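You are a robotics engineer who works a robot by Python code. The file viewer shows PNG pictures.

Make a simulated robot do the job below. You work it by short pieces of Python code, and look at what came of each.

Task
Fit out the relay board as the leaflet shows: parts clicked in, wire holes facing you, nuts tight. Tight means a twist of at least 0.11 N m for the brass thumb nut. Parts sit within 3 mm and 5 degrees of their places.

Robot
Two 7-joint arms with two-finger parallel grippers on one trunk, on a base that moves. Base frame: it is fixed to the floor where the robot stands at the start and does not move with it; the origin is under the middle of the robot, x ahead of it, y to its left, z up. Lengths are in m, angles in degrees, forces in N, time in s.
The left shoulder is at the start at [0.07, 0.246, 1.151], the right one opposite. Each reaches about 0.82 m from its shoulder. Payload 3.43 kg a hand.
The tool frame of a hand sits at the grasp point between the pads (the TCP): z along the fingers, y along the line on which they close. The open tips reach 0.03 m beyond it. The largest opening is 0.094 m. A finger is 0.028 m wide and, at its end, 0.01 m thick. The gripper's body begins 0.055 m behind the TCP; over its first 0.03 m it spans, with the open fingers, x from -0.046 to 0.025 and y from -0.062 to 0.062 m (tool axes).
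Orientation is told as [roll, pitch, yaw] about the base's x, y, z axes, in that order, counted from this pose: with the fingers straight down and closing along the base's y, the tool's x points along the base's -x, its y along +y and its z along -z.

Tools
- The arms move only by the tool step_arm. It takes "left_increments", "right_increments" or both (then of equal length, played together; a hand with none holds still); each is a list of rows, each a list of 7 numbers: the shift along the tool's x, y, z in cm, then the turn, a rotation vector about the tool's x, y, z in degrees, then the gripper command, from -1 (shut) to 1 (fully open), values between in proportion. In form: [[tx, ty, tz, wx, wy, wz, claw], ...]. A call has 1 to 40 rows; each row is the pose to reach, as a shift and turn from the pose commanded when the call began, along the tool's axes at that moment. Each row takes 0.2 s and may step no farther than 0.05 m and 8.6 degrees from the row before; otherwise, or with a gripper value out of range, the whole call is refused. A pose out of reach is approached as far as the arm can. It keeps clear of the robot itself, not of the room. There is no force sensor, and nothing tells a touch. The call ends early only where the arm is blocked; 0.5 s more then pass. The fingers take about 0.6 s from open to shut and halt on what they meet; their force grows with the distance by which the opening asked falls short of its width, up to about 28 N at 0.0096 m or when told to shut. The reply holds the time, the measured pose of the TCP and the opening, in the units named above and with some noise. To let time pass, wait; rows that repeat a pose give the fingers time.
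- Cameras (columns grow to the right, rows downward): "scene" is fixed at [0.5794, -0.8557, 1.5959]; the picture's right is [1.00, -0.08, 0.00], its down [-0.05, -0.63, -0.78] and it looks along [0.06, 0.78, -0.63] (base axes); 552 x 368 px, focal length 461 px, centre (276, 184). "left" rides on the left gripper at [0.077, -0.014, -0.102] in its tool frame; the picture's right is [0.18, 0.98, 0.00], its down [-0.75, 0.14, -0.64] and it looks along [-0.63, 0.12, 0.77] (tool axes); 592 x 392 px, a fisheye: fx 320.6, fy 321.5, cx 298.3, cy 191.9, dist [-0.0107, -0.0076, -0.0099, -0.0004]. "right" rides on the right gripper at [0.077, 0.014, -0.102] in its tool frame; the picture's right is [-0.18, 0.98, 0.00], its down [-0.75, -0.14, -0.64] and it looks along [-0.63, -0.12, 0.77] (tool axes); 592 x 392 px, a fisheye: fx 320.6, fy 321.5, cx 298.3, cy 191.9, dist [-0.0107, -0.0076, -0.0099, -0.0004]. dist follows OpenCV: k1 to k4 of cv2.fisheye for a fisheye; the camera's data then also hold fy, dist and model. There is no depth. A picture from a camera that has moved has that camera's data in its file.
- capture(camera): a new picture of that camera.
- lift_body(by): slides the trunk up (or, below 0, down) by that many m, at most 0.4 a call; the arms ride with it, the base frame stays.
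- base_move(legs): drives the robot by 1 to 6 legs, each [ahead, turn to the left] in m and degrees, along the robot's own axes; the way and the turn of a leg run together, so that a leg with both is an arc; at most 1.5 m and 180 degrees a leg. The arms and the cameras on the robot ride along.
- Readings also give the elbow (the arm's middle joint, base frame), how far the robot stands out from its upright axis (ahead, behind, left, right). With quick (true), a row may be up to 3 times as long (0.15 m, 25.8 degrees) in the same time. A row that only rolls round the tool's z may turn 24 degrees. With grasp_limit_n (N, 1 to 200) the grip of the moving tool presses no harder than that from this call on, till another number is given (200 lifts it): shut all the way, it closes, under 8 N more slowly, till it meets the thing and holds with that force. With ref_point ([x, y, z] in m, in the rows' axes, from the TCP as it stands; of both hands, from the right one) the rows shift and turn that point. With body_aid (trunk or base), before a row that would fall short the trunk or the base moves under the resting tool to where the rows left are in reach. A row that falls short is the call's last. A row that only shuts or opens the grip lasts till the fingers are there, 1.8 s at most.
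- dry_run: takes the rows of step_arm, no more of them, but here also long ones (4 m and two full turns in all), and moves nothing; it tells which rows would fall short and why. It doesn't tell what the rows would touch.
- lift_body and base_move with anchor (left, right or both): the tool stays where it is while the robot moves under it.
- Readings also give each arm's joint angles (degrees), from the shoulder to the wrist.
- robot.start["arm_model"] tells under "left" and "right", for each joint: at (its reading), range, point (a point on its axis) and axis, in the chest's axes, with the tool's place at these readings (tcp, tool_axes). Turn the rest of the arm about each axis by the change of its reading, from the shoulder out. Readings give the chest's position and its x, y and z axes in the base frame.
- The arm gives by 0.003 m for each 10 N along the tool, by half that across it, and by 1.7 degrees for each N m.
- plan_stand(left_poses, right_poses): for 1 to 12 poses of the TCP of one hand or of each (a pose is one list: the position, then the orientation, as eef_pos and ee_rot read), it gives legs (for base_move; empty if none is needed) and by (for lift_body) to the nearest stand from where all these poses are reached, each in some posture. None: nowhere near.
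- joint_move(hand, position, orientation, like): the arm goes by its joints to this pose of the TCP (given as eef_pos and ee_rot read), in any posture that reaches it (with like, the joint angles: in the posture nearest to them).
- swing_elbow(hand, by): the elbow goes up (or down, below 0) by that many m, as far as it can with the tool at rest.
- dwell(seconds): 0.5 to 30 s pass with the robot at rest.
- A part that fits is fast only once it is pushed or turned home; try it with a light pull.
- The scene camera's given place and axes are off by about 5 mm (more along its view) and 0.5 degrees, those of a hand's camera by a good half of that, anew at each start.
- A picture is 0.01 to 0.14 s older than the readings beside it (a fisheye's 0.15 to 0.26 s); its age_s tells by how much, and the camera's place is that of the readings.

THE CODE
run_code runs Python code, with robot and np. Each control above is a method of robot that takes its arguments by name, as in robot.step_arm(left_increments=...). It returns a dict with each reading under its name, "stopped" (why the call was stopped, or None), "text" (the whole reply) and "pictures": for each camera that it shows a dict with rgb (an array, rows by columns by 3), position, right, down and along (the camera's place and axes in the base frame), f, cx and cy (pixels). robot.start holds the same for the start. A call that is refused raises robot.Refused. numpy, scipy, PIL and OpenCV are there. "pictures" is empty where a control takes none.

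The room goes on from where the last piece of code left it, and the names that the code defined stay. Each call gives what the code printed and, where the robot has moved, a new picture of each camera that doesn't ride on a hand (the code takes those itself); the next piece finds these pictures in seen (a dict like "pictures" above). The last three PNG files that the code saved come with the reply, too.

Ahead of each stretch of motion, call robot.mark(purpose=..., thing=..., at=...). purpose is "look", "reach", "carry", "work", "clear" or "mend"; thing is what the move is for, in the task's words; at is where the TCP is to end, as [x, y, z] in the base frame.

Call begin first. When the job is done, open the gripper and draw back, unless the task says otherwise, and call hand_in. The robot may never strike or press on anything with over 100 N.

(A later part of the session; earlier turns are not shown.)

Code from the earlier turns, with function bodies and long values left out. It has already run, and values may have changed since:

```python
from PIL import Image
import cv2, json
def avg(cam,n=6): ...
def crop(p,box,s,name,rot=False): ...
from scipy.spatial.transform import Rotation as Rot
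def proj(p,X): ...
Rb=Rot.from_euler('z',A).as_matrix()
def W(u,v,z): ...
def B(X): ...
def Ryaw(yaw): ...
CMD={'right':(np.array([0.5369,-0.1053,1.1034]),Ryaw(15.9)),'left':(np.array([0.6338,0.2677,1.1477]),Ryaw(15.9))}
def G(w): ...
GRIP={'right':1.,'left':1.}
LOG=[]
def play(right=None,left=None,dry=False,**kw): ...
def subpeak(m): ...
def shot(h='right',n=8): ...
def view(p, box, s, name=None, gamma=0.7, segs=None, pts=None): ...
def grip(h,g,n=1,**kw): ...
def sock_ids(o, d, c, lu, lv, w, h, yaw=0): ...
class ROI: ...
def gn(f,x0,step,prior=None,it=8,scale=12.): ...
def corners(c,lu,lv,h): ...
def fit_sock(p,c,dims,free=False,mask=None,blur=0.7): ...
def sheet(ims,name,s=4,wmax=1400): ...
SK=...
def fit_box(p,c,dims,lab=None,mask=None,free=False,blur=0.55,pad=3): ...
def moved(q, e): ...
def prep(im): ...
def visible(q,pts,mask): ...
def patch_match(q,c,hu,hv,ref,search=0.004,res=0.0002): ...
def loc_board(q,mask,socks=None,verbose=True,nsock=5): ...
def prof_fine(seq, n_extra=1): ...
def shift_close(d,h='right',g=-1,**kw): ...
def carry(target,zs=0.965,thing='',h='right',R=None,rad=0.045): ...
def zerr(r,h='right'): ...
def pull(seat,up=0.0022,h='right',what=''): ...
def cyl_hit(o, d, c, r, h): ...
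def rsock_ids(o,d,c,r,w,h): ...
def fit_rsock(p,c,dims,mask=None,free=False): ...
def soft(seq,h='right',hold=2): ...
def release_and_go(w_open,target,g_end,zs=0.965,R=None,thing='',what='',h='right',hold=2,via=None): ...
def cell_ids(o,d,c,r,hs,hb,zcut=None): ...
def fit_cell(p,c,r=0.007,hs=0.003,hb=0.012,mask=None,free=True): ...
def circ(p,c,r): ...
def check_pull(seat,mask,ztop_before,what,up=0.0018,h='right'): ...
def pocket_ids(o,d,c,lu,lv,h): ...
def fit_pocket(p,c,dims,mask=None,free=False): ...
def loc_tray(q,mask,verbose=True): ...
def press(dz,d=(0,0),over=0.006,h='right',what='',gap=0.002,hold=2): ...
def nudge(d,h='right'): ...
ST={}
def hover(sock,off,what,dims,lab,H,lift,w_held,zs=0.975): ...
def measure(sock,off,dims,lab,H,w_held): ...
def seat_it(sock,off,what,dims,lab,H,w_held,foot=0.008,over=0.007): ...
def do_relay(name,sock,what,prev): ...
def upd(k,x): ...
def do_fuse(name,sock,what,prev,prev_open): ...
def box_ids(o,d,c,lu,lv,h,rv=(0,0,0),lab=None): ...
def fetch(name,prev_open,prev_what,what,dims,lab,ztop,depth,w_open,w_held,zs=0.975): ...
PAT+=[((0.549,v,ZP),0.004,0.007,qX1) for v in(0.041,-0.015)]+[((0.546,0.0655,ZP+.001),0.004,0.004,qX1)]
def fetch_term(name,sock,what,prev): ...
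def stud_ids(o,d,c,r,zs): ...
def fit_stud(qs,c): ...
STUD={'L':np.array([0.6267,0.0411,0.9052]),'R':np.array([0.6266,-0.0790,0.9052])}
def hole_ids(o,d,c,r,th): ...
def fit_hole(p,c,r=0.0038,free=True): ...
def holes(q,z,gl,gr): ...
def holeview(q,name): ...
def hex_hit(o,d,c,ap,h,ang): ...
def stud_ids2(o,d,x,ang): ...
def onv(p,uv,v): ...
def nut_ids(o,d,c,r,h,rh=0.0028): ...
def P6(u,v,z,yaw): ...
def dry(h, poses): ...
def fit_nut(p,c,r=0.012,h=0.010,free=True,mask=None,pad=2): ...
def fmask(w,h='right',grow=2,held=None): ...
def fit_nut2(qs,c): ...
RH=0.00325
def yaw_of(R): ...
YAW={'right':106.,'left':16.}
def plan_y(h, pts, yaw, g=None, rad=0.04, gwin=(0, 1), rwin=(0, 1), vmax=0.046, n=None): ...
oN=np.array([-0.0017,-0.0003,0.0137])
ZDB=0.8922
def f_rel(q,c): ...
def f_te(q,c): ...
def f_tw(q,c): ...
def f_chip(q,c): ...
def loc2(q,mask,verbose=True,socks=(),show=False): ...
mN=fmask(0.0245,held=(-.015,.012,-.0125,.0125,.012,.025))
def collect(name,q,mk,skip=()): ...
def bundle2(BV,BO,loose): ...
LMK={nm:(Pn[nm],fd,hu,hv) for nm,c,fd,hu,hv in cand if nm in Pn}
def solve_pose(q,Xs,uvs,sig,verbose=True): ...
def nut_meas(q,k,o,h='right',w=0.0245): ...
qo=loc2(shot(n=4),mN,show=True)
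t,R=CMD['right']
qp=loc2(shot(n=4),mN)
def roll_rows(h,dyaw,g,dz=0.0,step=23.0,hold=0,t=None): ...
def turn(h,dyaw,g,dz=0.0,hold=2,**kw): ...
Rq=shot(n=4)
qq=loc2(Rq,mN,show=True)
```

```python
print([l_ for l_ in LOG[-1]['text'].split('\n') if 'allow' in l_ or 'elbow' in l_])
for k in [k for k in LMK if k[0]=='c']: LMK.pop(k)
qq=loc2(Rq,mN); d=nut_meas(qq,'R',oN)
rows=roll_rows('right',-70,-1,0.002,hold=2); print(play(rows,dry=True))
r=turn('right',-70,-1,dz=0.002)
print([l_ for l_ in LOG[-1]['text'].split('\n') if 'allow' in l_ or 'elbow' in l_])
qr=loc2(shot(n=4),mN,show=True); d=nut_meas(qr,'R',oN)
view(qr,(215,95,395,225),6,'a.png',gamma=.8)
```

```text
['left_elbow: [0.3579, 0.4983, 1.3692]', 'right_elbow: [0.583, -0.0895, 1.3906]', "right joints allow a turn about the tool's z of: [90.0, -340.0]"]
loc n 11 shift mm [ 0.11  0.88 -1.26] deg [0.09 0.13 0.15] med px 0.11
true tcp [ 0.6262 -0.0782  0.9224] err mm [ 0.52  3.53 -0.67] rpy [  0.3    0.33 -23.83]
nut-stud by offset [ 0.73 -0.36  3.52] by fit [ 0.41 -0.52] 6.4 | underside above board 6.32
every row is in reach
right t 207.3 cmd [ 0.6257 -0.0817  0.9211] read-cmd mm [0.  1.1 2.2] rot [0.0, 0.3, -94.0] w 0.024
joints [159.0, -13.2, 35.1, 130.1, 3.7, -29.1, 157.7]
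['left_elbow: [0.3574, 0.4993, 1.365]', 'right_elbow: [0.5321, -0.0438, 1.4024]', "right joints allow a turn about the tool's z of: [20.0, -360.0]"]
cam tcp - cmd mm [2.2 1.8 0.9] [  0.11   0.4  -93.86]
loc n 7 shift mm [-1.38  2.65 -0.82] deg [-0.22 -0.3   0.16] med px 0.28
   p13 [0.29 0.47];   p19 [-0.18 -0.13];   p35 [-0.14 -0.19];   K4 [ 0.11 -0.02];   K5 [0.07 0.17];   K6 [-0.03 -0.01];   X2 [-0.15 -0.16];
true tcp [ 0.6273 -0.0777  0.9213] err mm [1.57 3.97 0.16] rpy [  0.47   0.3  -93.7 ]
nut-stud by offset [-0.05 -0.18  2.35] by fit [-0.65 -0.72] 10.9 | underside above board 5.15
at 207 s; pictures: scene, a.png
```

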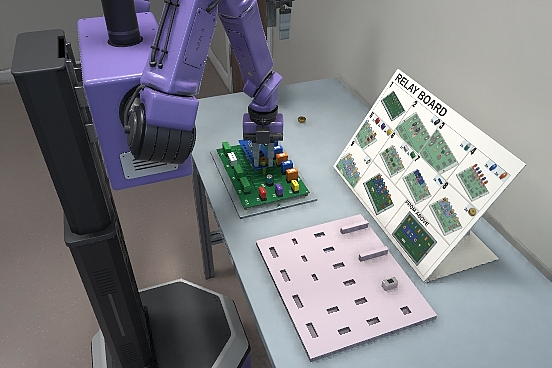

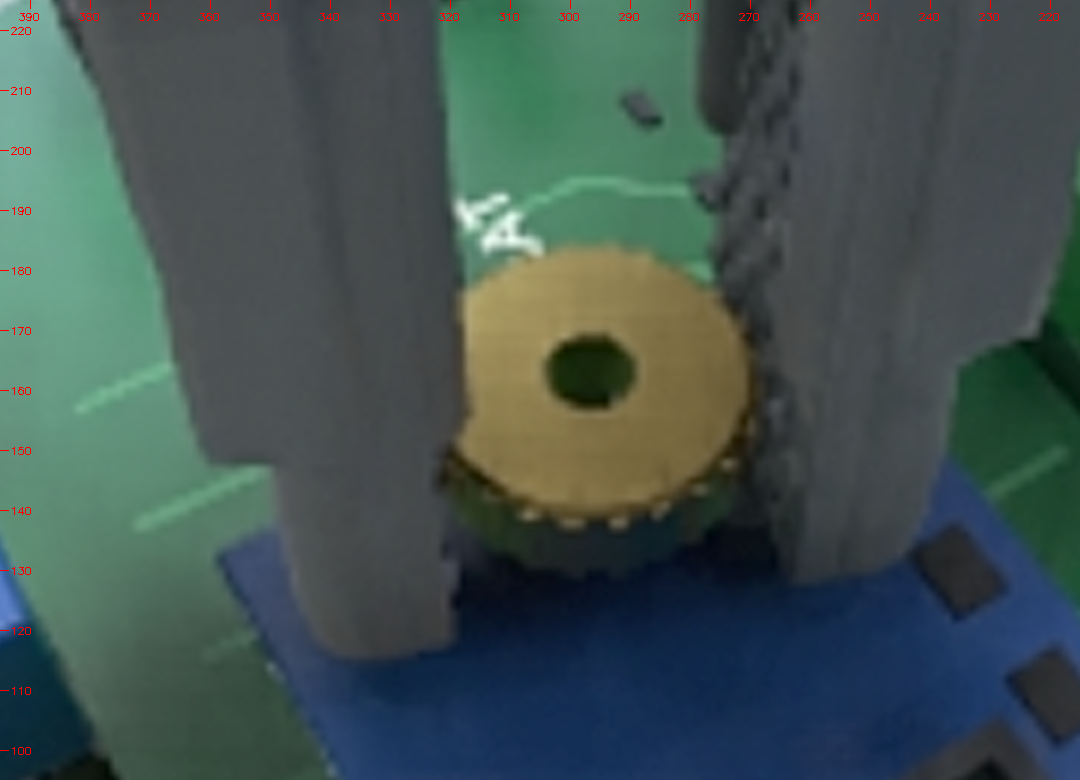

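```python
r=grip('right',G(0.031))
qs=loc2(shot(n=4),fmask(0.031,held=(-.015,.012,-.0125,.0125,.012,.025)))
def nut_height(q,k,z0,w,h='right'):
    c=np.r_[STUD[k][:2],z0]; ro=ROI(q,corners(c,0.0245,0.0245,0.0102)@Rb.T,pad=3,mask=fmask(w,h,grow=0))
    f=lambda x:ro.res(nut_ids(ro.o,ro.d,np.array(x[:3]),0.0122,0.0102,RH),4,.55)
    x,e=gn(f,c,0.00015,prior=[0.00003,0.00003,1.0],it=14)
    x2,e2=gn(f,x,0.00015,it=8)
    print('nut on axis: underside above board',round((x[2]-0.0102-ZDB)*1000,2),round(e,1),'| free fit',np.round((x2-np.r_[STUD[k][:2],0.0102+ZDB])*1000,2),round(e2,1)); return x[2]
zt=nut_height(qs,'R',0.9075,0.031)
view(qs,(215,95,395,225),6,'a.png',gamma=.8,segs=[circ(qs,np.r_[STUD['R'][:2],zt],.0122)])
r=turn('right',350,G(0.031))
qt=loc2(shot(n=4),fmask(0.031,held=(-.015,.012,-.0125,.0125,.012,.025))); zt=nut_height(qt,'R',zt,0.031)
print('nut - tcp',qt['R'].T@(W(*STUD['R'][:2],zt)-qt['t'])*1000)
view(qt,(215,95,395,225),6,'b.png',gamma=.8)
```

```text
right t 207.9 cmd [ 0.6257 -0.0817  0.9211] read-cmd mm [ 2.2 -0.3 -1.4] rot [0.0, 0.3, -94.0] w 0.031
cam tcp - cmd mm [ 1.9  1.2 -2.1] [ -0.03   0.47 -93.92]
loc n 8 shift mm [-0.19  2.19  0.87] deg [-0.34 -0.38 -0.23] med px 0.32
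true tcp [ 0.6278 -0.0788  0.92  ] err mm [ 2.11  2.9  -1.12] rpy [  0.45   0.29 -94.16]
nut on axis: underside above board 6.12 13.4 | free fit [-0.94 -0.86  4.59] 13.0
right t 211.8 cmd [ 0.6257 -0.0817  0.9211] read-cmd mm [0.2 1.6 0.6] rot [0.0, 0.0, -103.5] w 0.031
joints [104.0, 31.8, 71.1, 129.8, -62.4, -87.6, -119.0]
cam tcp - cmd mm [ 0.7  1.5 -0.8] [   0.06    0.08 -103.57]
loc n 5 shift mm [ 3.64  0.31 -1.14] deg [-0.39 -0.2  -2.17] med px 0.23
true tcp [ 0.6282 -0.0786  0.9194] err mm [ 2.46  3.05 -1.74] rpy [   0.43   -0.15 -105.74]
nut on axis: underside above board 5.85 10.0 | free fit [0.21 0.72 6.76] 10.0
nut - tcp [-1.1131 -1.2217 11.1002]
at 212 s; pictures: scene, a.png, b.png
```

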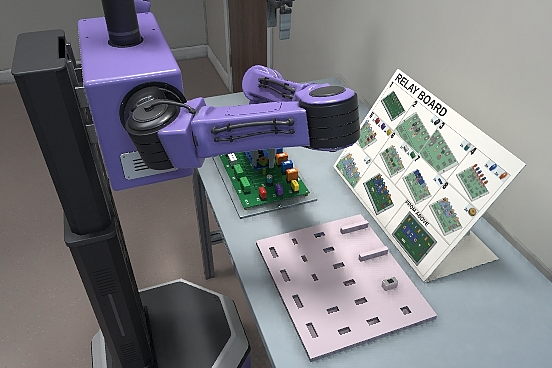

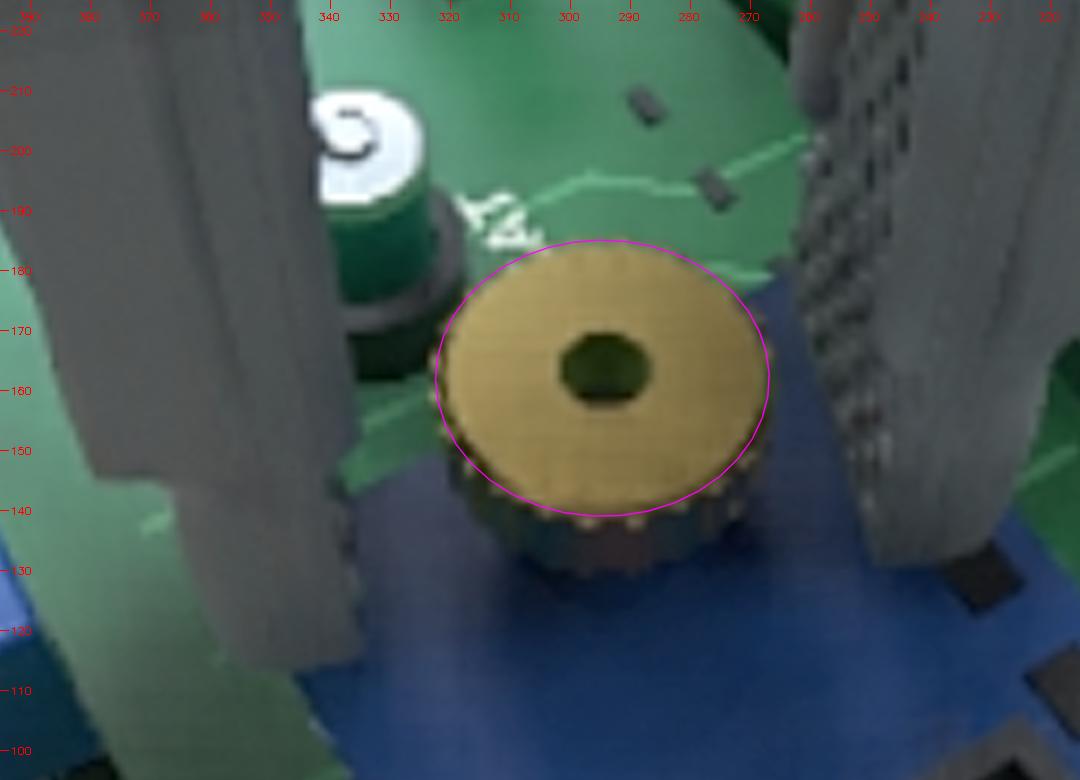

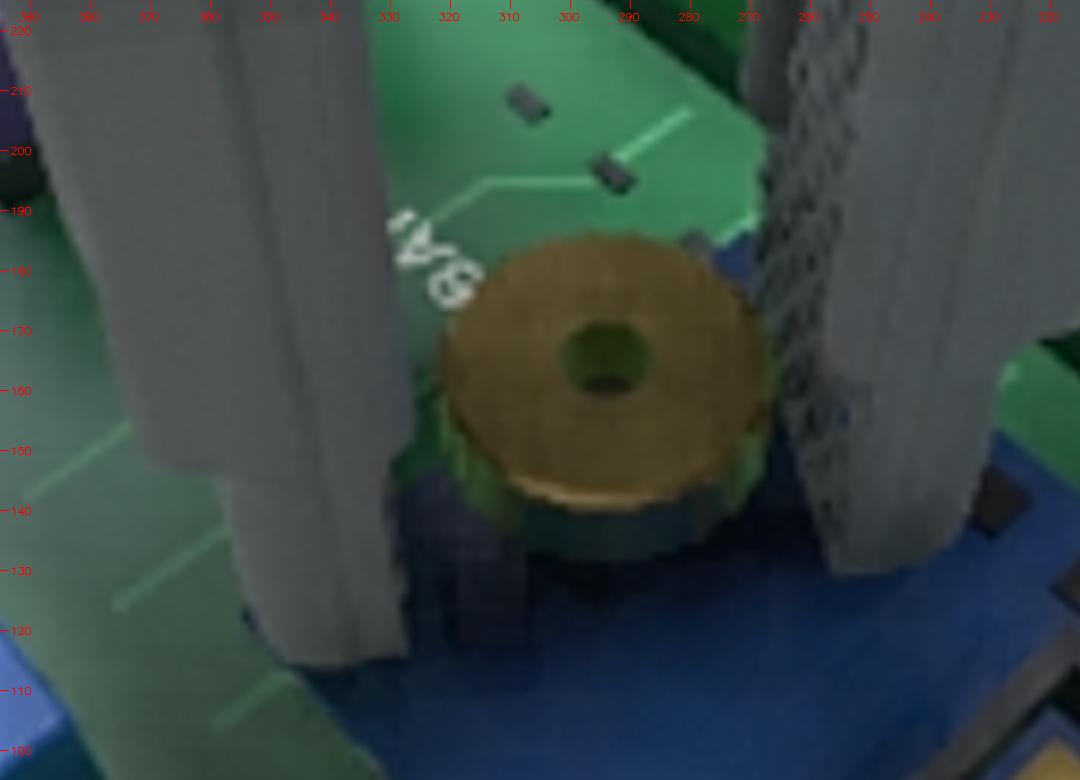

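```python
mO=fmask(0.034,held=(-.015,.012,-.0125,.0125,.012,.025))
def regrip(h,q,k,zt,depth=0.0148,ax=(-0.0007,-0.0003),**kw):
    o=q['R'].T@(W(*STUD[k][:2],zt)-q['t']); d=q['R']@(o-np.array([ax[0],ax[1],depth])); t,R=CMD[h]
    print('regrip shift',np.round(B(d)*1000,2)); assert np.linalg.norm(d)<0.006
    if np.linalg.norm(d)<0.0007: return grip(h,-1,**kw)
    return play(**{h:[(t+d,R,GRIP[h]),(t+d,R,-1)]},**kw)
robot.mark(purpose='work',thing='right brass thumb nut: screw on',at=CMD['right'][0].tolist())
r=regrip('right',qt,'R',zt)
qu=loc2(shot(n=3),mN); z1=nut_height(qu,'R',zt,0.026)
r=turn('right',-350,-1,dz=0.0012,hold=3)
qv=loc2(shot(n=4),mN); z2=nut_height(qv,'R',z1-0.002,0.0245)
i1=view(qu,(255,115,345,205),6,gamma=.6); i2=view(qv,(255,115,345,205),6,gamma=.6); Image.fromarray(np.hstack([i1,i2])).save('a.png')
```

```text
regrip shift [-1.02  0.16  3.69]
right t 212.7 cmd [ 0.6247 -0.0815  0.9248] read-cmd mm [ 0.6  0.7 -0.4] rot [-0.1, -0.1, -103.8] w 0.0243
cam tcp - cmd mm [ 1.4  0.9 -0.2] [   0.09    0.15 -103.59]
loc n 7 shift mm [ 0.85  2.03 -1.19] deg [-0.28 -0.18 -0.39] med px 0.24
true tcp [ 0.6268 -0.0787  0.9235] err mm [ 2.13  2.77 -1.28] rpy [   0.39   -0.   -103.98]
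nut on axis: underside above board 5.49 9.3 | free fit [0.61 0.86 6.94] 9.3
right t 217.0 cmd [ 0.6247 -0.0815  0.9236] read-cmd mm [ 1.8  2.6 -0.8] rot [0.1, 0.3, -94.3] w 0.0235
joints [159.3, -13.4, 35.5, 130.0, 3.5, -29.2, 158.8]
cam tcp - cmd mm [ 2.4  2.2 -1.2] [  0.25   0.24 -94.35]
loc n 8 shift mm [ 0.11  3.33 -0.17] deg [-0.13 -0.39 -0.16] med px 0.31
true tcp [ 0.6277 -0.0761  0.9221] err mm [ 3.04  5.38 -1.47] rpy [  0.66   0.26 -94.5 ]
nut on axis: underside above board 5.47 12.1 | free fit [-1.01 -1.3   3.23] 11.9
at 217 s; pictures: scene, a.png
```

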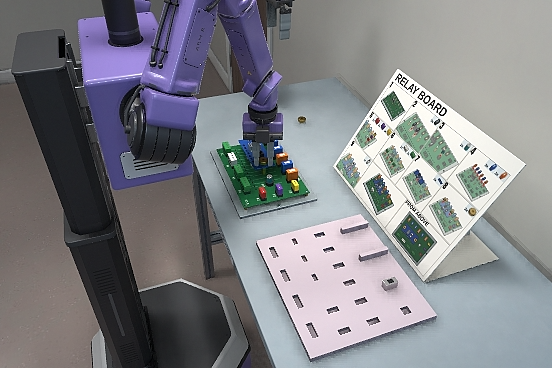

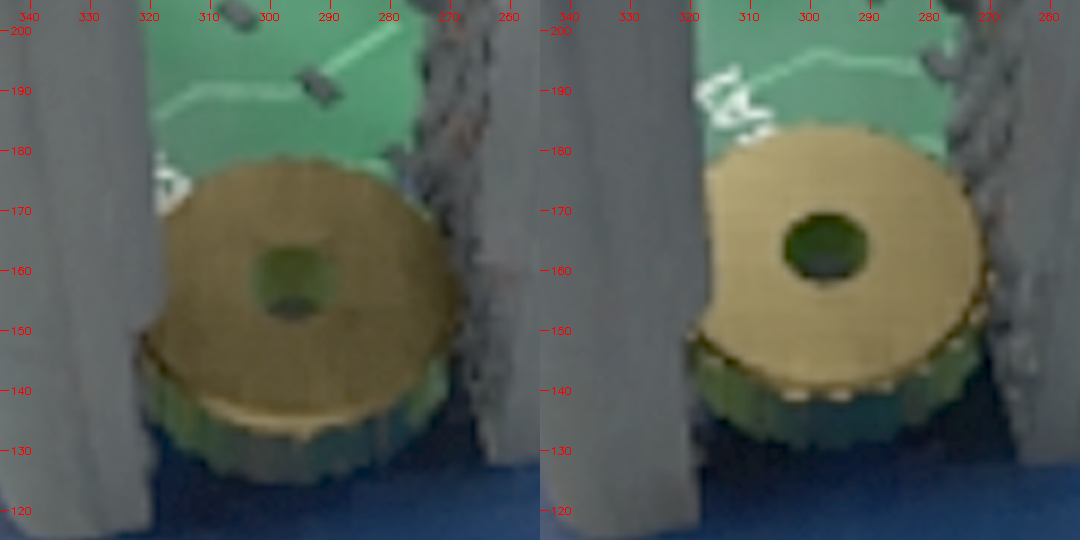

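```python
def hole_center(q):
    best=None
    g=cv2.GaussianBlur(q['rgb'][...,0].astype(np.float32),(0,0),1); yy,xx=np.mgrid[-10:11,-11:12]; T=-((xx/7.3)**2+(yy/6.1)**2<1).astype(np.float32)
    mm=cv2.matchTemplate(g[135:190,270:325],T,cv2.TM_CCOEFF_NORMED); y,x,sc=subpeak(mm); return np.array([270+11+x,135+10+y])
def holecrop(q):
    c=hole_center(q); xs=c[0]+11-np.arange(198)/9; ys=c[1]+11-np.arange(198)/9; X_,Y_=np.meshgrid(xs,ys)
    im=cv2.remap(q['rgb'],X_.astype(np.float32),Y_.astype(np.float32),cv2.INTER_CUBIC).astype(np.float32)
    im=np.clip(255*(im/np.percentile(im,90))**0.6,0,255).astype(np.uint8)
    for k in range(-8,9,2): cv2.line(im,(0,99+k*9),(8,99+k*9),(255,0,0),1)
    return im,c
qv2=shot(n=12)
out=[holecrop(q) for q in (qo,qp,qq,qr,qs,qt,qu,qv2)]; print([np.round(o[1],1).tolist() for o in out])
Image.fromarray(np.vstack([np.hstack([o[0] for o in out[:4]]),np.hstack([o[0] for o in out[4:]])])).resize((1188,594)).save('a.png')
view(qv2,(215,95,395,225),6,'b.png',gamma=.55)
Sx=avg('scene',6); crop(Sx,(225,120,315,205),11,'c.png')
```

```text
cam tcp - cmd mm [ 2.4  2.2 -1.2] [  0.25   0.24 -94.35]
[[296.9, 161.7], [296.7, 160.6], [296.9, 162.2], [296.5, 162.9], [294.1, 163.3], [293.8, 164.8], [295.8, 157.6], [297.3, 163.6]]
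at 217 s; pictures: a.png, b.png, c.png
```

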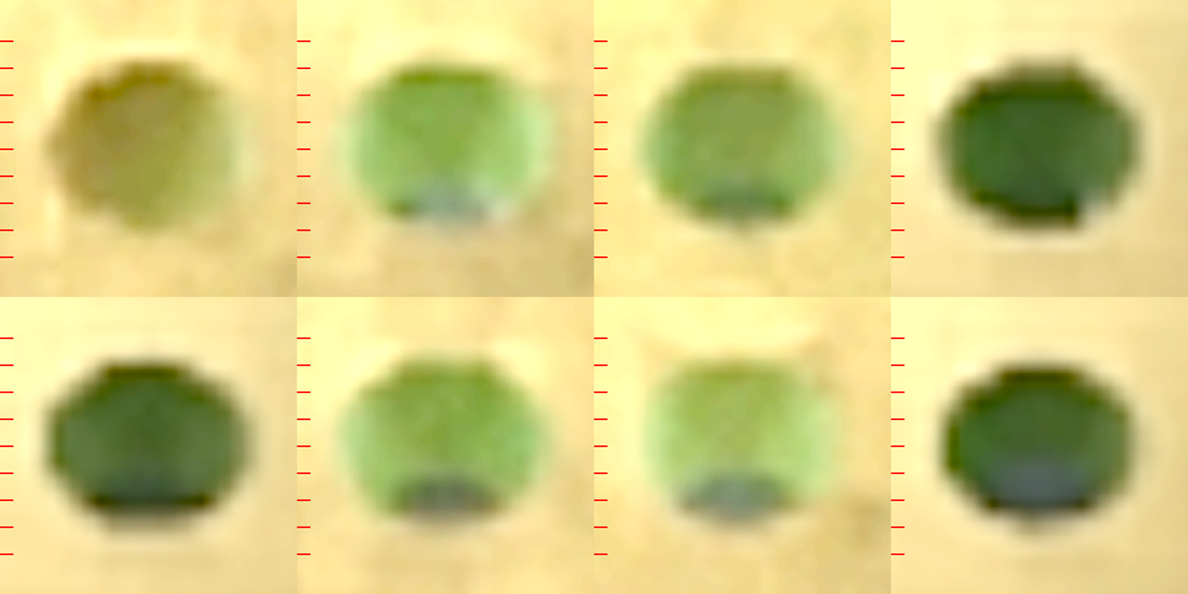

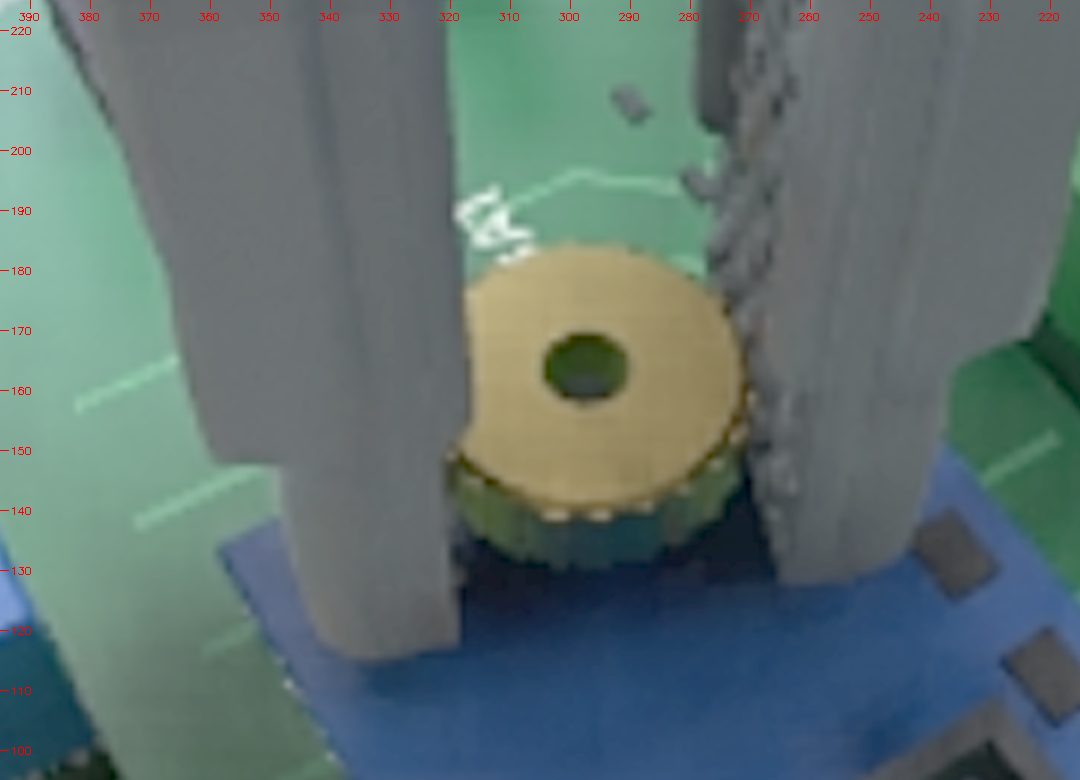

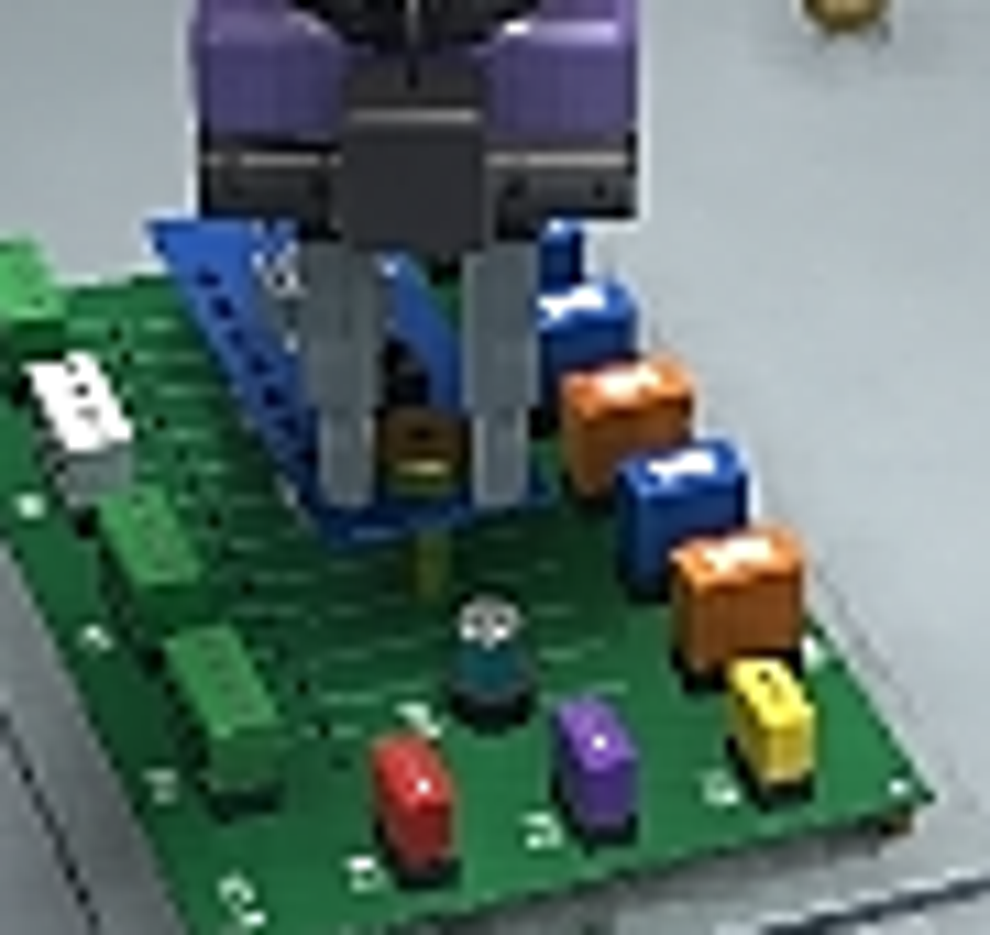

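```python
def rel_yaw(qa,qb,mask,hand='right'):
    # small camera motion between two pictures from the same place, by the landmarks of qa
    nm,Xs,uvs=qa['obs']; X2=[];U2=[]
    qb0=dict(qa); qb0['rgb']=qb['rgb']
    for c in Xs:
        if visible(qa,corners(c,0.016,0.016,0),mask).all():
            Y,sc=patch_match(qb0,c,0.007,0.007,qa,search=0.004)
            if sc>0.9: X2.append(c); U2.append(proj(qb0,Rb@Y))
    q=solve_pose(qb0,X2,U2,[0.1]*len(X2),False)
    dy=np.degrees(Rot.from_matrix(q['R']@qa['R'].T).as_rotvec()); print('spring-back deg',np.round(B(dy),2),'mm',np.round(B(q['t']-qa['t'])*1000,2),'n',len(X2)); return dy[2]
def cycle(h,k,q_end,zt,back,fwd,depth=0.0148,ax=(-0.0007,-0.0003),dz=0.0006,**kw):
    mO=fmask(0.039,h,held=(-.015,.012,-.0125,.0125,.012,.025)); mN=fmask(0.0245,h,held=(-.015,.012,-.0125,.0125,.012,.025))
    if GRIP[h]<0 and abs(GRIP[h]+1)<1e-6:
        grip(h,G(0.031)); qa=shot(h,n=3); rel_yaw(q_end,qa,mO)
    turn(h,back,G(0.031),hold=3)
    q=loc2(shot(h,n=3),mO); zt=nut_height(q,k,zt,0.031,h); ST['open']=q
    regrip(h,q,k,zt,depth,ax,**kw); q1=shot(h,n=3)
    turn(h,-fwd,-1,dz=dz,hold=3)
    q2=loc2(shot(h,n=6),mN); z2=nut_height(q2,k,zt-0.001,0.0245,h)
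    HC.extend([holecrop(q)[0],holecrop(q2)[0]]); Image.fromarray(np.hstack(HC[-6:])).save('a.png'); print('hole px',hole_center(q1),hole_center(q2))
    return q2,zt
HC=[holecrop(qu)[0],holecrop(qv2)[0]]
robot.mark(purpose='work',thing='right brass thumb nut: screw on',at=CMD['right'][0].tolist())
qw,zt=cycle('right','R',qv,0.907,370,350)
view(qw,(215,95,395,225),6,'b.png',gamma=.6)
```

```text
right t 217.8 cmd [ 0.6247 -0.0815  0.9236] read-cmd mm [ 1.   1.8 -0.9] rot [0.2, 0.4, -93.9] w 0.0314
cam tcp - cmd mm [ 1.8  2.1 -0.5] [  0.28   0.25 -93.91]
spring-back deg [ 0.07 -0.09  0.29] mm [-1.54 -2.17 -0.13] n 5
right t 222.1 cmd [ 0.6247 -0.0815  0.9236] read-cmd mm [-0.3  1.5 -1.3] rot [-0.1, 0.1, -83.8] w 0.0314
joints [100.4, 32.9, 74.0, 130.1, -62.9, -91.0, -137.3]
cam tcp - cmd mm [ 1.9  1.5 -2.7] [  0.03   0.3  -83.7 ]
loc n 4 shift mm [-0.3   2.2   0.15] deg [-0.28 -0.29 -0.23] med px 0.12
true tcp [ 0.6266 -0.0783  0.9213] err mm [ 1.86  3.27 -2.33] rpy [  0.36   0.07 -83.93]
nut on axis: underside above board 4.32 12.6 | free fit [-0.27  0.21  4.45] 12.6
regrip shift [ 0.37 -0.11  0.26]
right t 223.1 cmd [ 0.6247 -0.0815  0.9236] read-cmd mm [ 1.3  1.6 -0.4] rot [-0.1, 0.1, -83.8] w 0.0241
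cam tcp - cmd mm [ 1.2  0.7 -1.8] [ -0.01   0.29 -83.76]
right t 227.4 cmd [ 0.6247 -0.0815  0.923 ] read-cmd mm [ 2.   2.1 -1.6] rot [0.1, 0.3, -74.3] w 0.0236
joints [156.5, -9.9, 36.1, 130.1, -6.4, -29.7, 147.3]
cam tcp - cmd mm [ 1.7  3.  -1.5] [  0.22   0.25 -74.19]
loc n 5 shift mm [ 0.73  0.58 -1.41] deg [-0.02 -0.   -0.  ] med px 0.23
true tcp [ 0.6271 -0.078   0.9201] err mm [ 2.4   3.49 -2.86] rpy [  0.22   0.23 -74.19]
nut on axis: underside above board 4.68 23.8 | free fit [-0.56 -3.16  0.61] 22.8
hole px [296.2394 158.8667] [296.8049 162.2488]
at 227 s; pictures: scene, a.png, b.png
```

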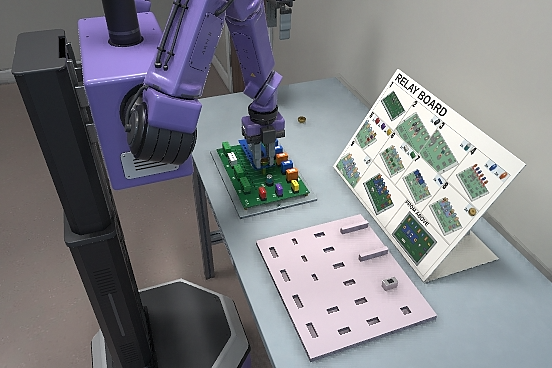

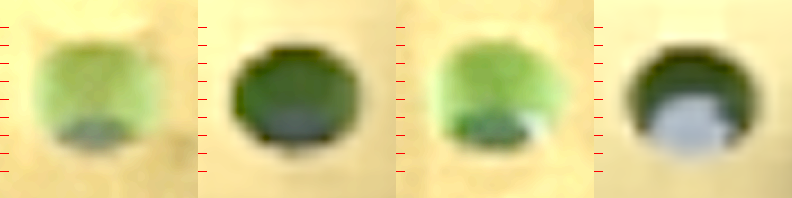

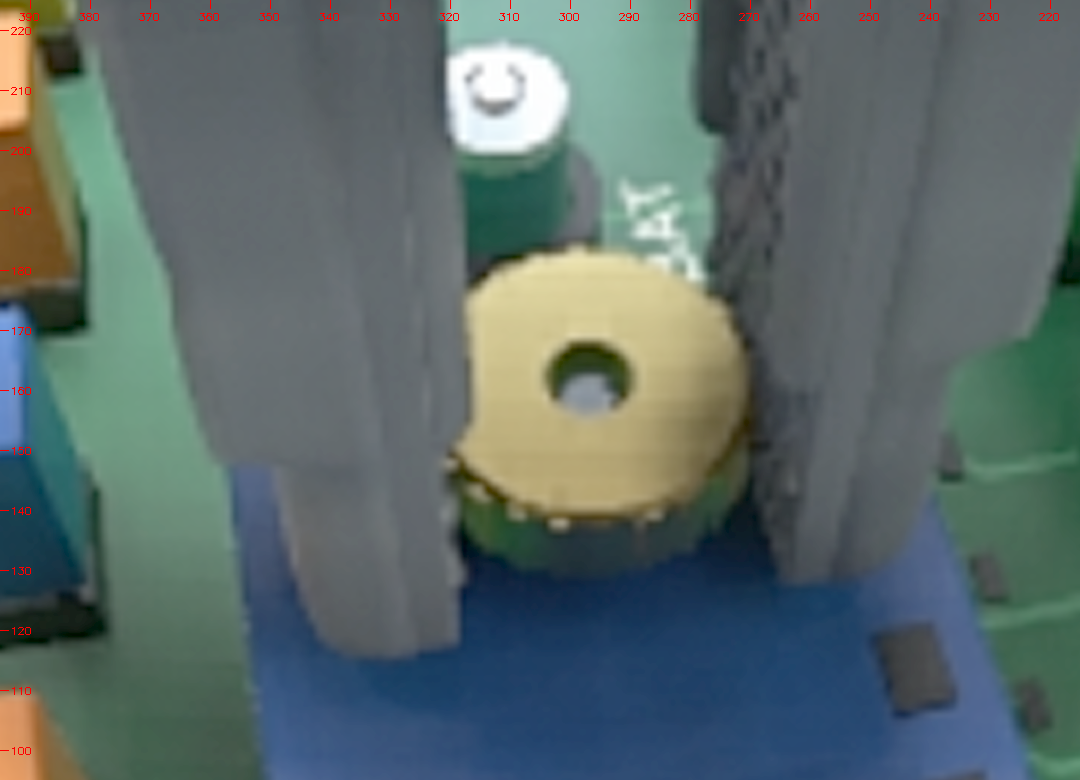

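```python
qw,zt=cycle('right','R',qw,0.9055,350,350,depth=0.0152)
view(qw,(215,95,395,225),6,'b.png',gamma=.6)
```

```text
right t 228.0 cmd [ 0.6247 -0.0815  0.923 ] read-cmd mm [1.2 1.1 0.7] rot [0.0, 0.4, -73.9] w 0.0314
cam tcp - cmd mm [ 1.8  0.6 -1.3] [  0.12   0.4  -73.86]
spring-back deg [-0.09  0.3   0.01] mm [ 0.24 -0.7   0.53] n 4
right t 232.1 cmd [ 0.6247 -0.0815  0.923 ] read-cmd mm [ 0.4  0.6 -0.2] rot [0.3, 0.1, -83.8] w 0.0314
joints [100.8, 32.9, 74.3, 130.4, -62.6, -91.5, -136.8]
cam tcp - cmd mm [ 2.1  0.6 -0.1] [  0.35   0.12 -83.68]
loc n 4 shift mm [-0.7   3.26 -1.37] deg [-0.18 -0.26 -0.19] med px 0.14
true tcp [ 0.6264 -0.0779  0.9216] err mm [ 1.67  3.62 -1.39] rpy [  0.64  -0.02 -83.87]
nut on axis: underside above board 3.42 11.9 | free fit [0.31 0.56 4.36] 11.9
regrip shift [ 0.49 -0.43 -0.58]
right t 233.2 cmd [ 0.6252 -0.082   0.9224] read-cmd mm [0.9 2.  0.2] rot [0.0, 0.2, -83.7] w 0.0239
cam tcp - cmd mm [1.6 1.9 0.3] [  0.02   0.26 -83.8 ]
right t 237.5 cmd [ 0.6252 -0.082   0.9218] read-cmd mm [ 1.   1.9 -2.3] rot [0.2, 0.0, -74.3] w 0.024
joints [155.5, -8.7, 36.4, 130.1, -10.3, -30.2, 150.8]
cam tcp - cmd mm [ 1.5  1.2 -1.1] [  0.14   0.09 -74.14]
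loc n 6 shift mm [ 0.35  2.73 -1.09] deg [-0.2  -0.16 -0.15] med px 0.33
true tcp [ 0.6271 -0.0783  0.9199] err mm [ 1.96  3.62 -1.93] rpy [  0.31  -0.11 -74.29]
nut on axis: underside above board 3.41 23.7 | free fit [-0.48 -1.73  1.27] 23.4
hole px [295.5596 158.8907] [296.4859 160.5911]
at 238 s; pictures: scene, a.png, b.png
```

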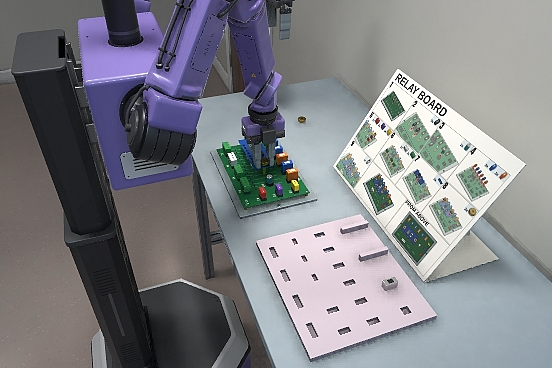

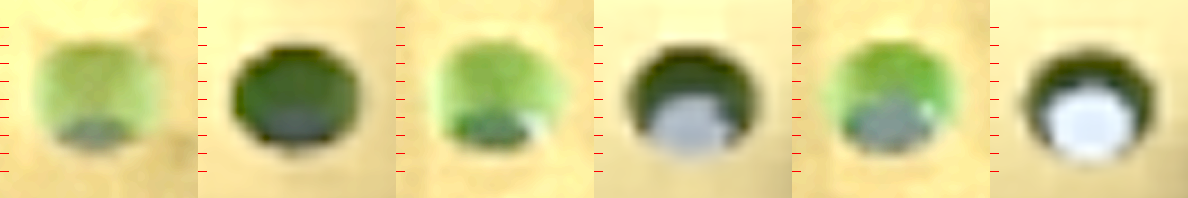

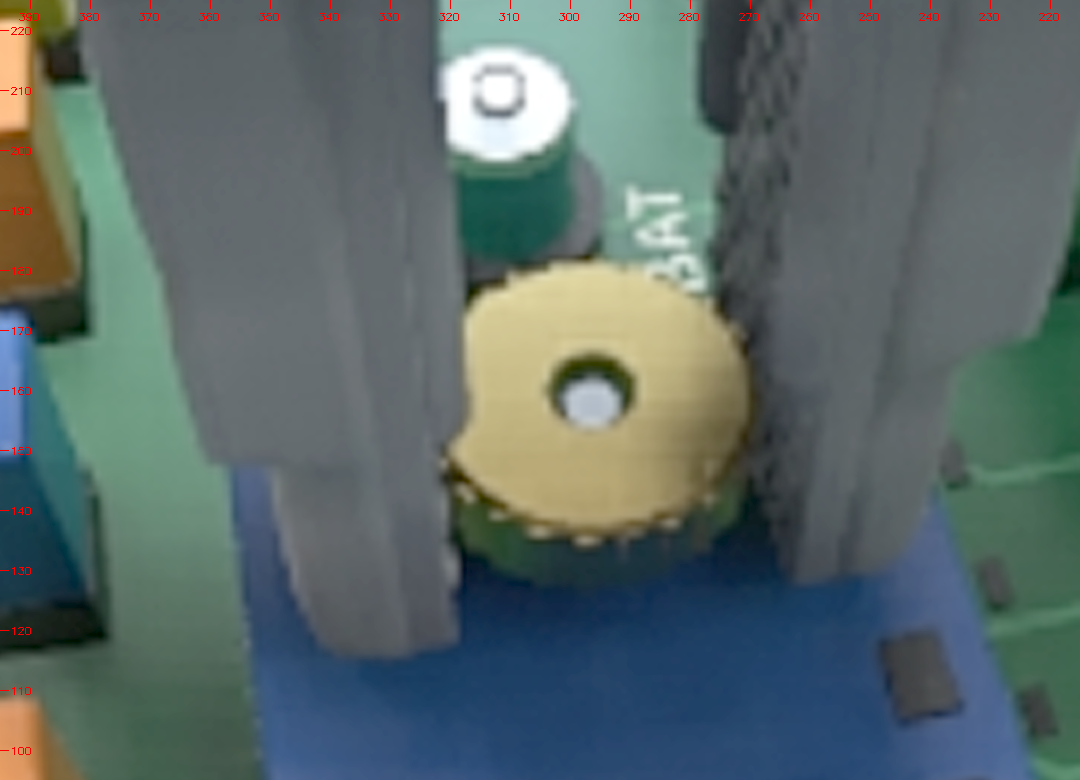

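```python
qw,zt=cycle('right','R',qw,0.9045,350,350,depth=0.0152)
view(qw,(215,95,395,225),6,'b.png',gamma=.6)
```

```text
right t 238.5 cmd [ 0.6252 -0.082   0.9218] read-cmd mm [ 1.8  0.2 -0.2] rot [0.1, 0.1, -74.0] w 0.0314
cam tcp - cmd mm [ 1.7  0.4 -1.3] [  0.19   0.03 -74.02]
spring-back deg [-0.06 -0.01  0.13] mm [-0.46  0.1   0.78] n 5
right t 242.6 cmd [ 0.6252 -0.082   0.9218] read-cmd mm [ 1.4  1.7 -1. ] rot [0.0, 0.0, -83.8] w 0.0314
joints [99.9, 33.0, 74.5, 129.9, -62.7, -91.9, -137.1]
cam tcp - cmd mm [ 2.  -0.2 -1.6] [  0.04  -0.1  -83.76]
loc n 3 shift mm [ 0.26  3.52 -0.46] deg [-0.18 -0.26 -0.26] med px 0.16
true tcp [ 0.6276 -0.0789  0.9199] err mm [ 2.41  3.08 -1.94] rpy [  0.34  -0.23 -84.03]
nut on axis: underside above board 2.4 12.9 | free fit [-0.2   1.04  3.56] 12.8
regrip shift [-0.65  0.58  0.12]
right t 243.7 cmd [ 0.6245 -0.0814  0.9219] read-cmd mm [ 0.8  1.7 -1.2] rot [0.0, 0.0, -83.8] w 0.0246
cam tcp - cmd mm [ 1.8  1.3 -0.7] [  0.06   0.02 -83.88]
right t 248.0 cmd [ 0.6245 -0.0814  0.9213] read-cmd mm [ 1.5  2.1 -0. ] rot [0.3, 0.1, -73.8] w 0.0245
joints [155.3, -8.3, 36.8, 130.2, -11.8, -30.3, 151.9]
cam tcp - cmd mm [0.9 2.  0.3] [  0.31   0.17 -73.87]
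loc n 5 shift mm [ 1.6   1.4  -1.82] deg [-0.14 -0.02  0.04] med px 0.22
true tcp [ 0.6271 -0.0783  0.92  ] err mm [ 2.59  3.12 -1.36] rpy [  0.33   0.03 -73.84]
nut on axis: underside above board 3.89 22.3 | free fit [-0.44 -2.17  0.93] 21.6
hole px [295.8871 158.8464] [296.8231 160.898 ]
at 248 s; pictures: scene, a.png, b.png
```

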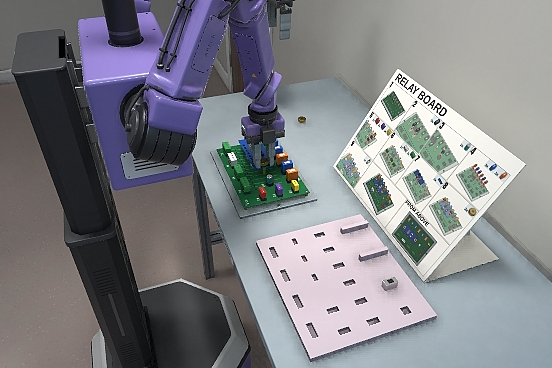

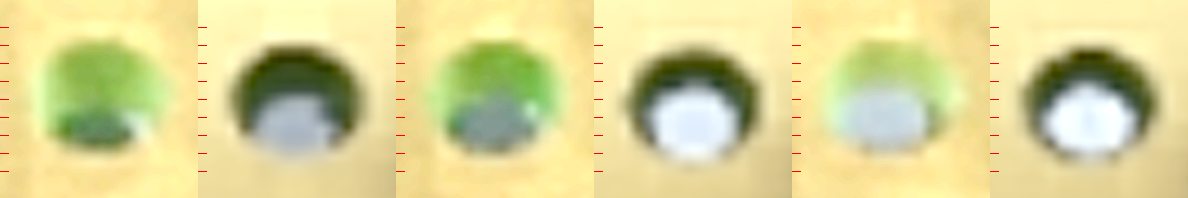

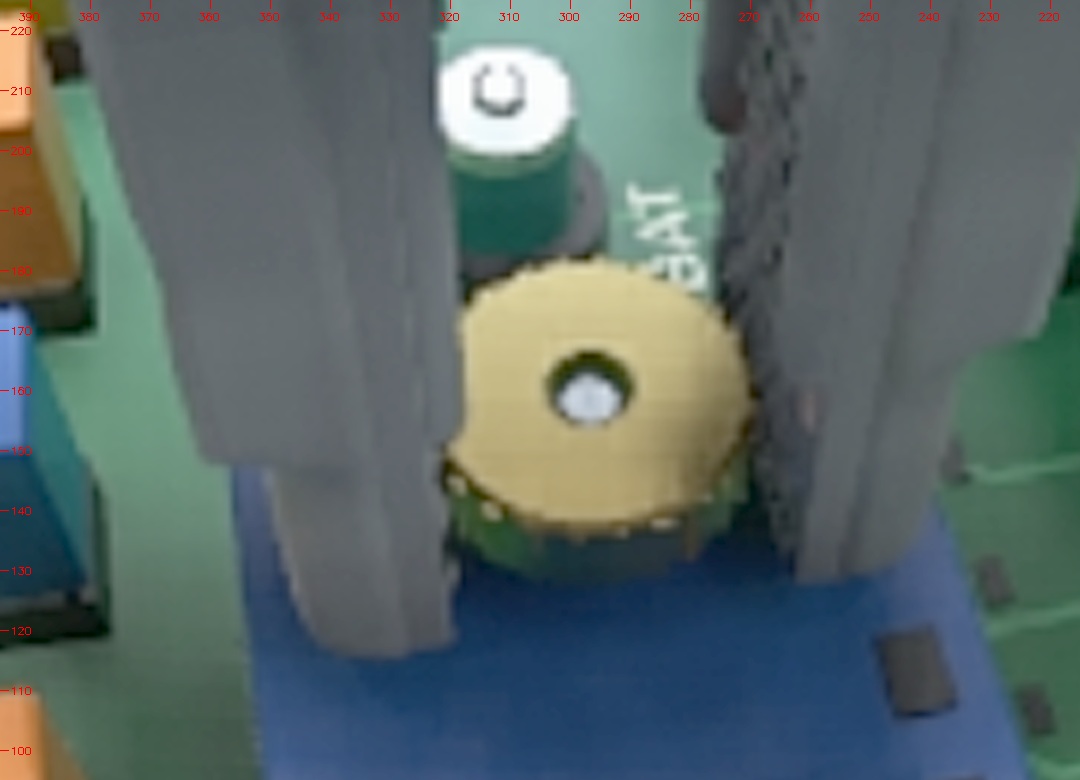

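```python
def rel_dense(qa,qb,mask):
    # camera motion between two pictures from nearly the same place, from many textured spots of known height
    spots=[np.array(c) for c,hu,hv,ref in PAT if c[2]<0.87 and not(0.595<c[0]<0.66 and -0.094<c[1]<0.056)]+[v[0] for v in LMK.values()]
    spots+=[np.array([0.6053,0.0212-0.01303*i,ZDB+0.001]) for i in range(7)]+[np.array([0.6268,-0.1248,0.8895])]+[np.r_[SK[k][0][:2],0.8897] for k in('F1','F2','F3')]
    spots+=[np.array([0.6268+a,-0.0365+b,ZDB+0.008]) for a in(-.012,.012) for b in(-.007,.007)]+[np.array([0.6268+a,-0.0046+b,ZDB+0.016]) for a in(-.015,.015) for b in(-.01,.01)]
    spots+=[np.r_[np.array(SK[k][0][:2])+[a,b],0.8975] for k in('K1','K2','K3','K4','K5','K6') for a in(-.013,.013) for b in(-.007,.007)]
    qb0=dict(qa); qb0['rgb']=qb['rgb']; X2=[];U2=[]
    for c in spots:
        if visible(qa,corners(c,0.013,0.013,0),mask).all():
            Y,sc=patch_match(qb0,c,0.0055,0.0055,qa,search=0.003)
            if sc>0.93: X2.append(c); U2.append(proj(qb0,Rb@Y))
    q=solve_pose(qb0,X2,U2,[0.1]*len(X2),True)
    dy=np.degrees(Rot.from_matrix(q['R']@qa['R'].T).as_rotvec()); print('motion deg',np.round(B(dy),3),'mm',np.round(B(q['t']-qa['t'])*1000,2)); return dy[2]
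mO=fmask(0.039,held=(-.015,.012,-.0125,.0125,.012,.025))
robot.mark(purpose='clear',thing='right brass thumb nut',at=CMD['right'][0].tolist())
r=grip('right',G(0.031)); print(LOG[-2]['right_joint angles'],r['right_joint angles'])
qx=shot(n=6); dy=rel_dense(qw,qx,mO); print('twist N m',-dy/1.7)
view(qx,(215,95,395,225),6,'b.png',gamma=.6)
```

```text
right t 249.0 cmd [ 0.6245 -0.0814  0.9213] read-cmd mm [0.4 1.9 0.1] rot [0.3, 0.1, -73.9] w 0.031
[155.3, -8.3, 36.8, 130.2, -11.8, -30.3, 151.9] [155.3, -8.4, 36.8, 130.2, -11.7, -30.2, 152.0]
cam tcp - cmd mm [ 2.1  2.2 -0.6] [  0.4    0.19 -73.96]
loc n 30 shift mm [-0.4   0.07 -0.21] deg [ 0.02 -0.   -0.18] med px 0.1
motion deg [ 0.024 -0.004 -0.177] mm [-0.64  0.16 -0.25]
twist N m 0.10417336949406251
at 249 s; pictures: scene, b.png
```

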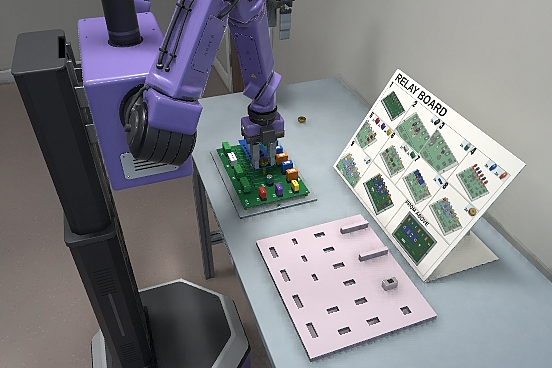

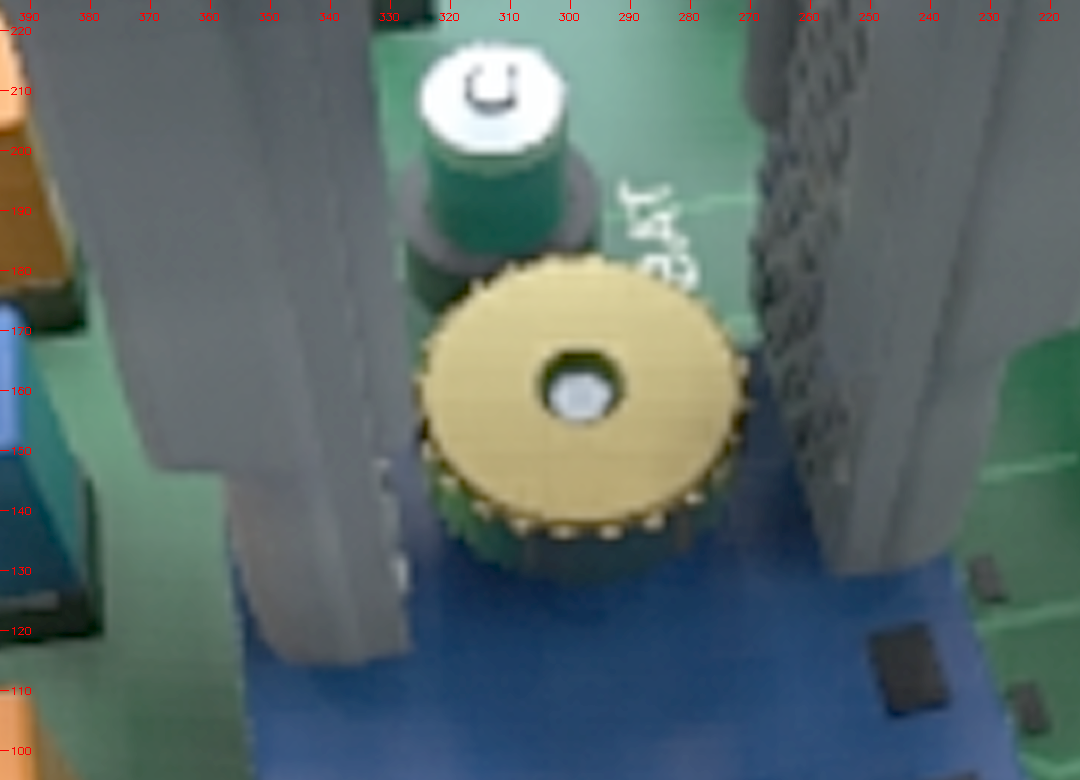

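```python
robot.mark(purpose='work',thing='right brass thumb nut: tighten',at=CMD['right'][0].tolist())
r=turn('right',50,G(0.031),hold=0)
r=grip('right',-1,grasp_limit_n=20)
r=play(roll_rows('right',-50,-1,step=12,hold=2)); YAW['right']-=50
qy=loc2(shot(n=6),mN); 
robot.mark(purpose='clear',thing='right brass thumb nut',at=CMD['right'][0].tolist())
r=grip('right',G(0.031)); print(LOG[-2]['right_joint angles'],r['right_joint angles'])
qz=shot(n=6); dy=rel_dense(qy,qz,mO); print('twist N m',-dy/1.7)
i1=view(qx,(255,115,345,205),7,gamma=.9); i2=view(qz,(255,115,345,205),7,gamma=.9); Image.fromarray(np.hstack([i1,i2])).save('a.png')
```

```text
right t 250.3 cmd [ 0.6245 -0.0814  0.9213] read-cmd mm [ 0.7  1.7 -0.2] rot [0.3, 0.1, -23.7] w 0.031
joints [148.2, 0.6, 39.7, 130.1, -32.2, -36.1, 120.9]
right t 251.4 cmd [ 0.6245 -0.0814  0.9213] read-cmd mm [ 2.   0.2 -0.7] rot [0.4, 0.0, -23.7] w 0.0235
right t 253.1 cmd [ 0.6245 -0.0814  0.9213] read-cmd mm [1.  0.8 0.4] rot [0.1, 0.3, -73.9] w 0.0242
cam tcp - cmd mm [ 2.4  0.3 -1.1] [  0.14   0.28 -73.99]
loc n 5 shift mm [-1.    2.58 -0.58] deg [-0.05  0.01  1.01] med px 0.2
true tcp [ 0.6273 -0.0788  0.9197] err mm [ 2.74  2.53 -1.65] rpy [  0.13   0.22 -72.98]
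right t 253.7 cmd [ 0.6245 -0.0814  0.9213] read-cmd mm [ 1.   0.2 -0.6] rot [0.1, 0.3, -73.9] w 0.0309
[155.1, -8.2, 36.5, 130.1, -11.4, -30.2, 151.3] [155.1, -8.3, 36.6, 130.2, -11.4, -30.1, 151.4]
cam tcp - cmd mm [ 1.5  1.6 -0.5] [  0.06   0.2  -73.93]
loc n 27 shift mm [ 0.69 -0.08 -0.41] deg [-0.08  0.06 -0.99] med px 0.15
motion deg [-0.077  0.061 -0.989] mm [-0.76  0.03 -0.29]
twist N m 0.5819431493724383
at 254 s; pictures: scene, a.png
```

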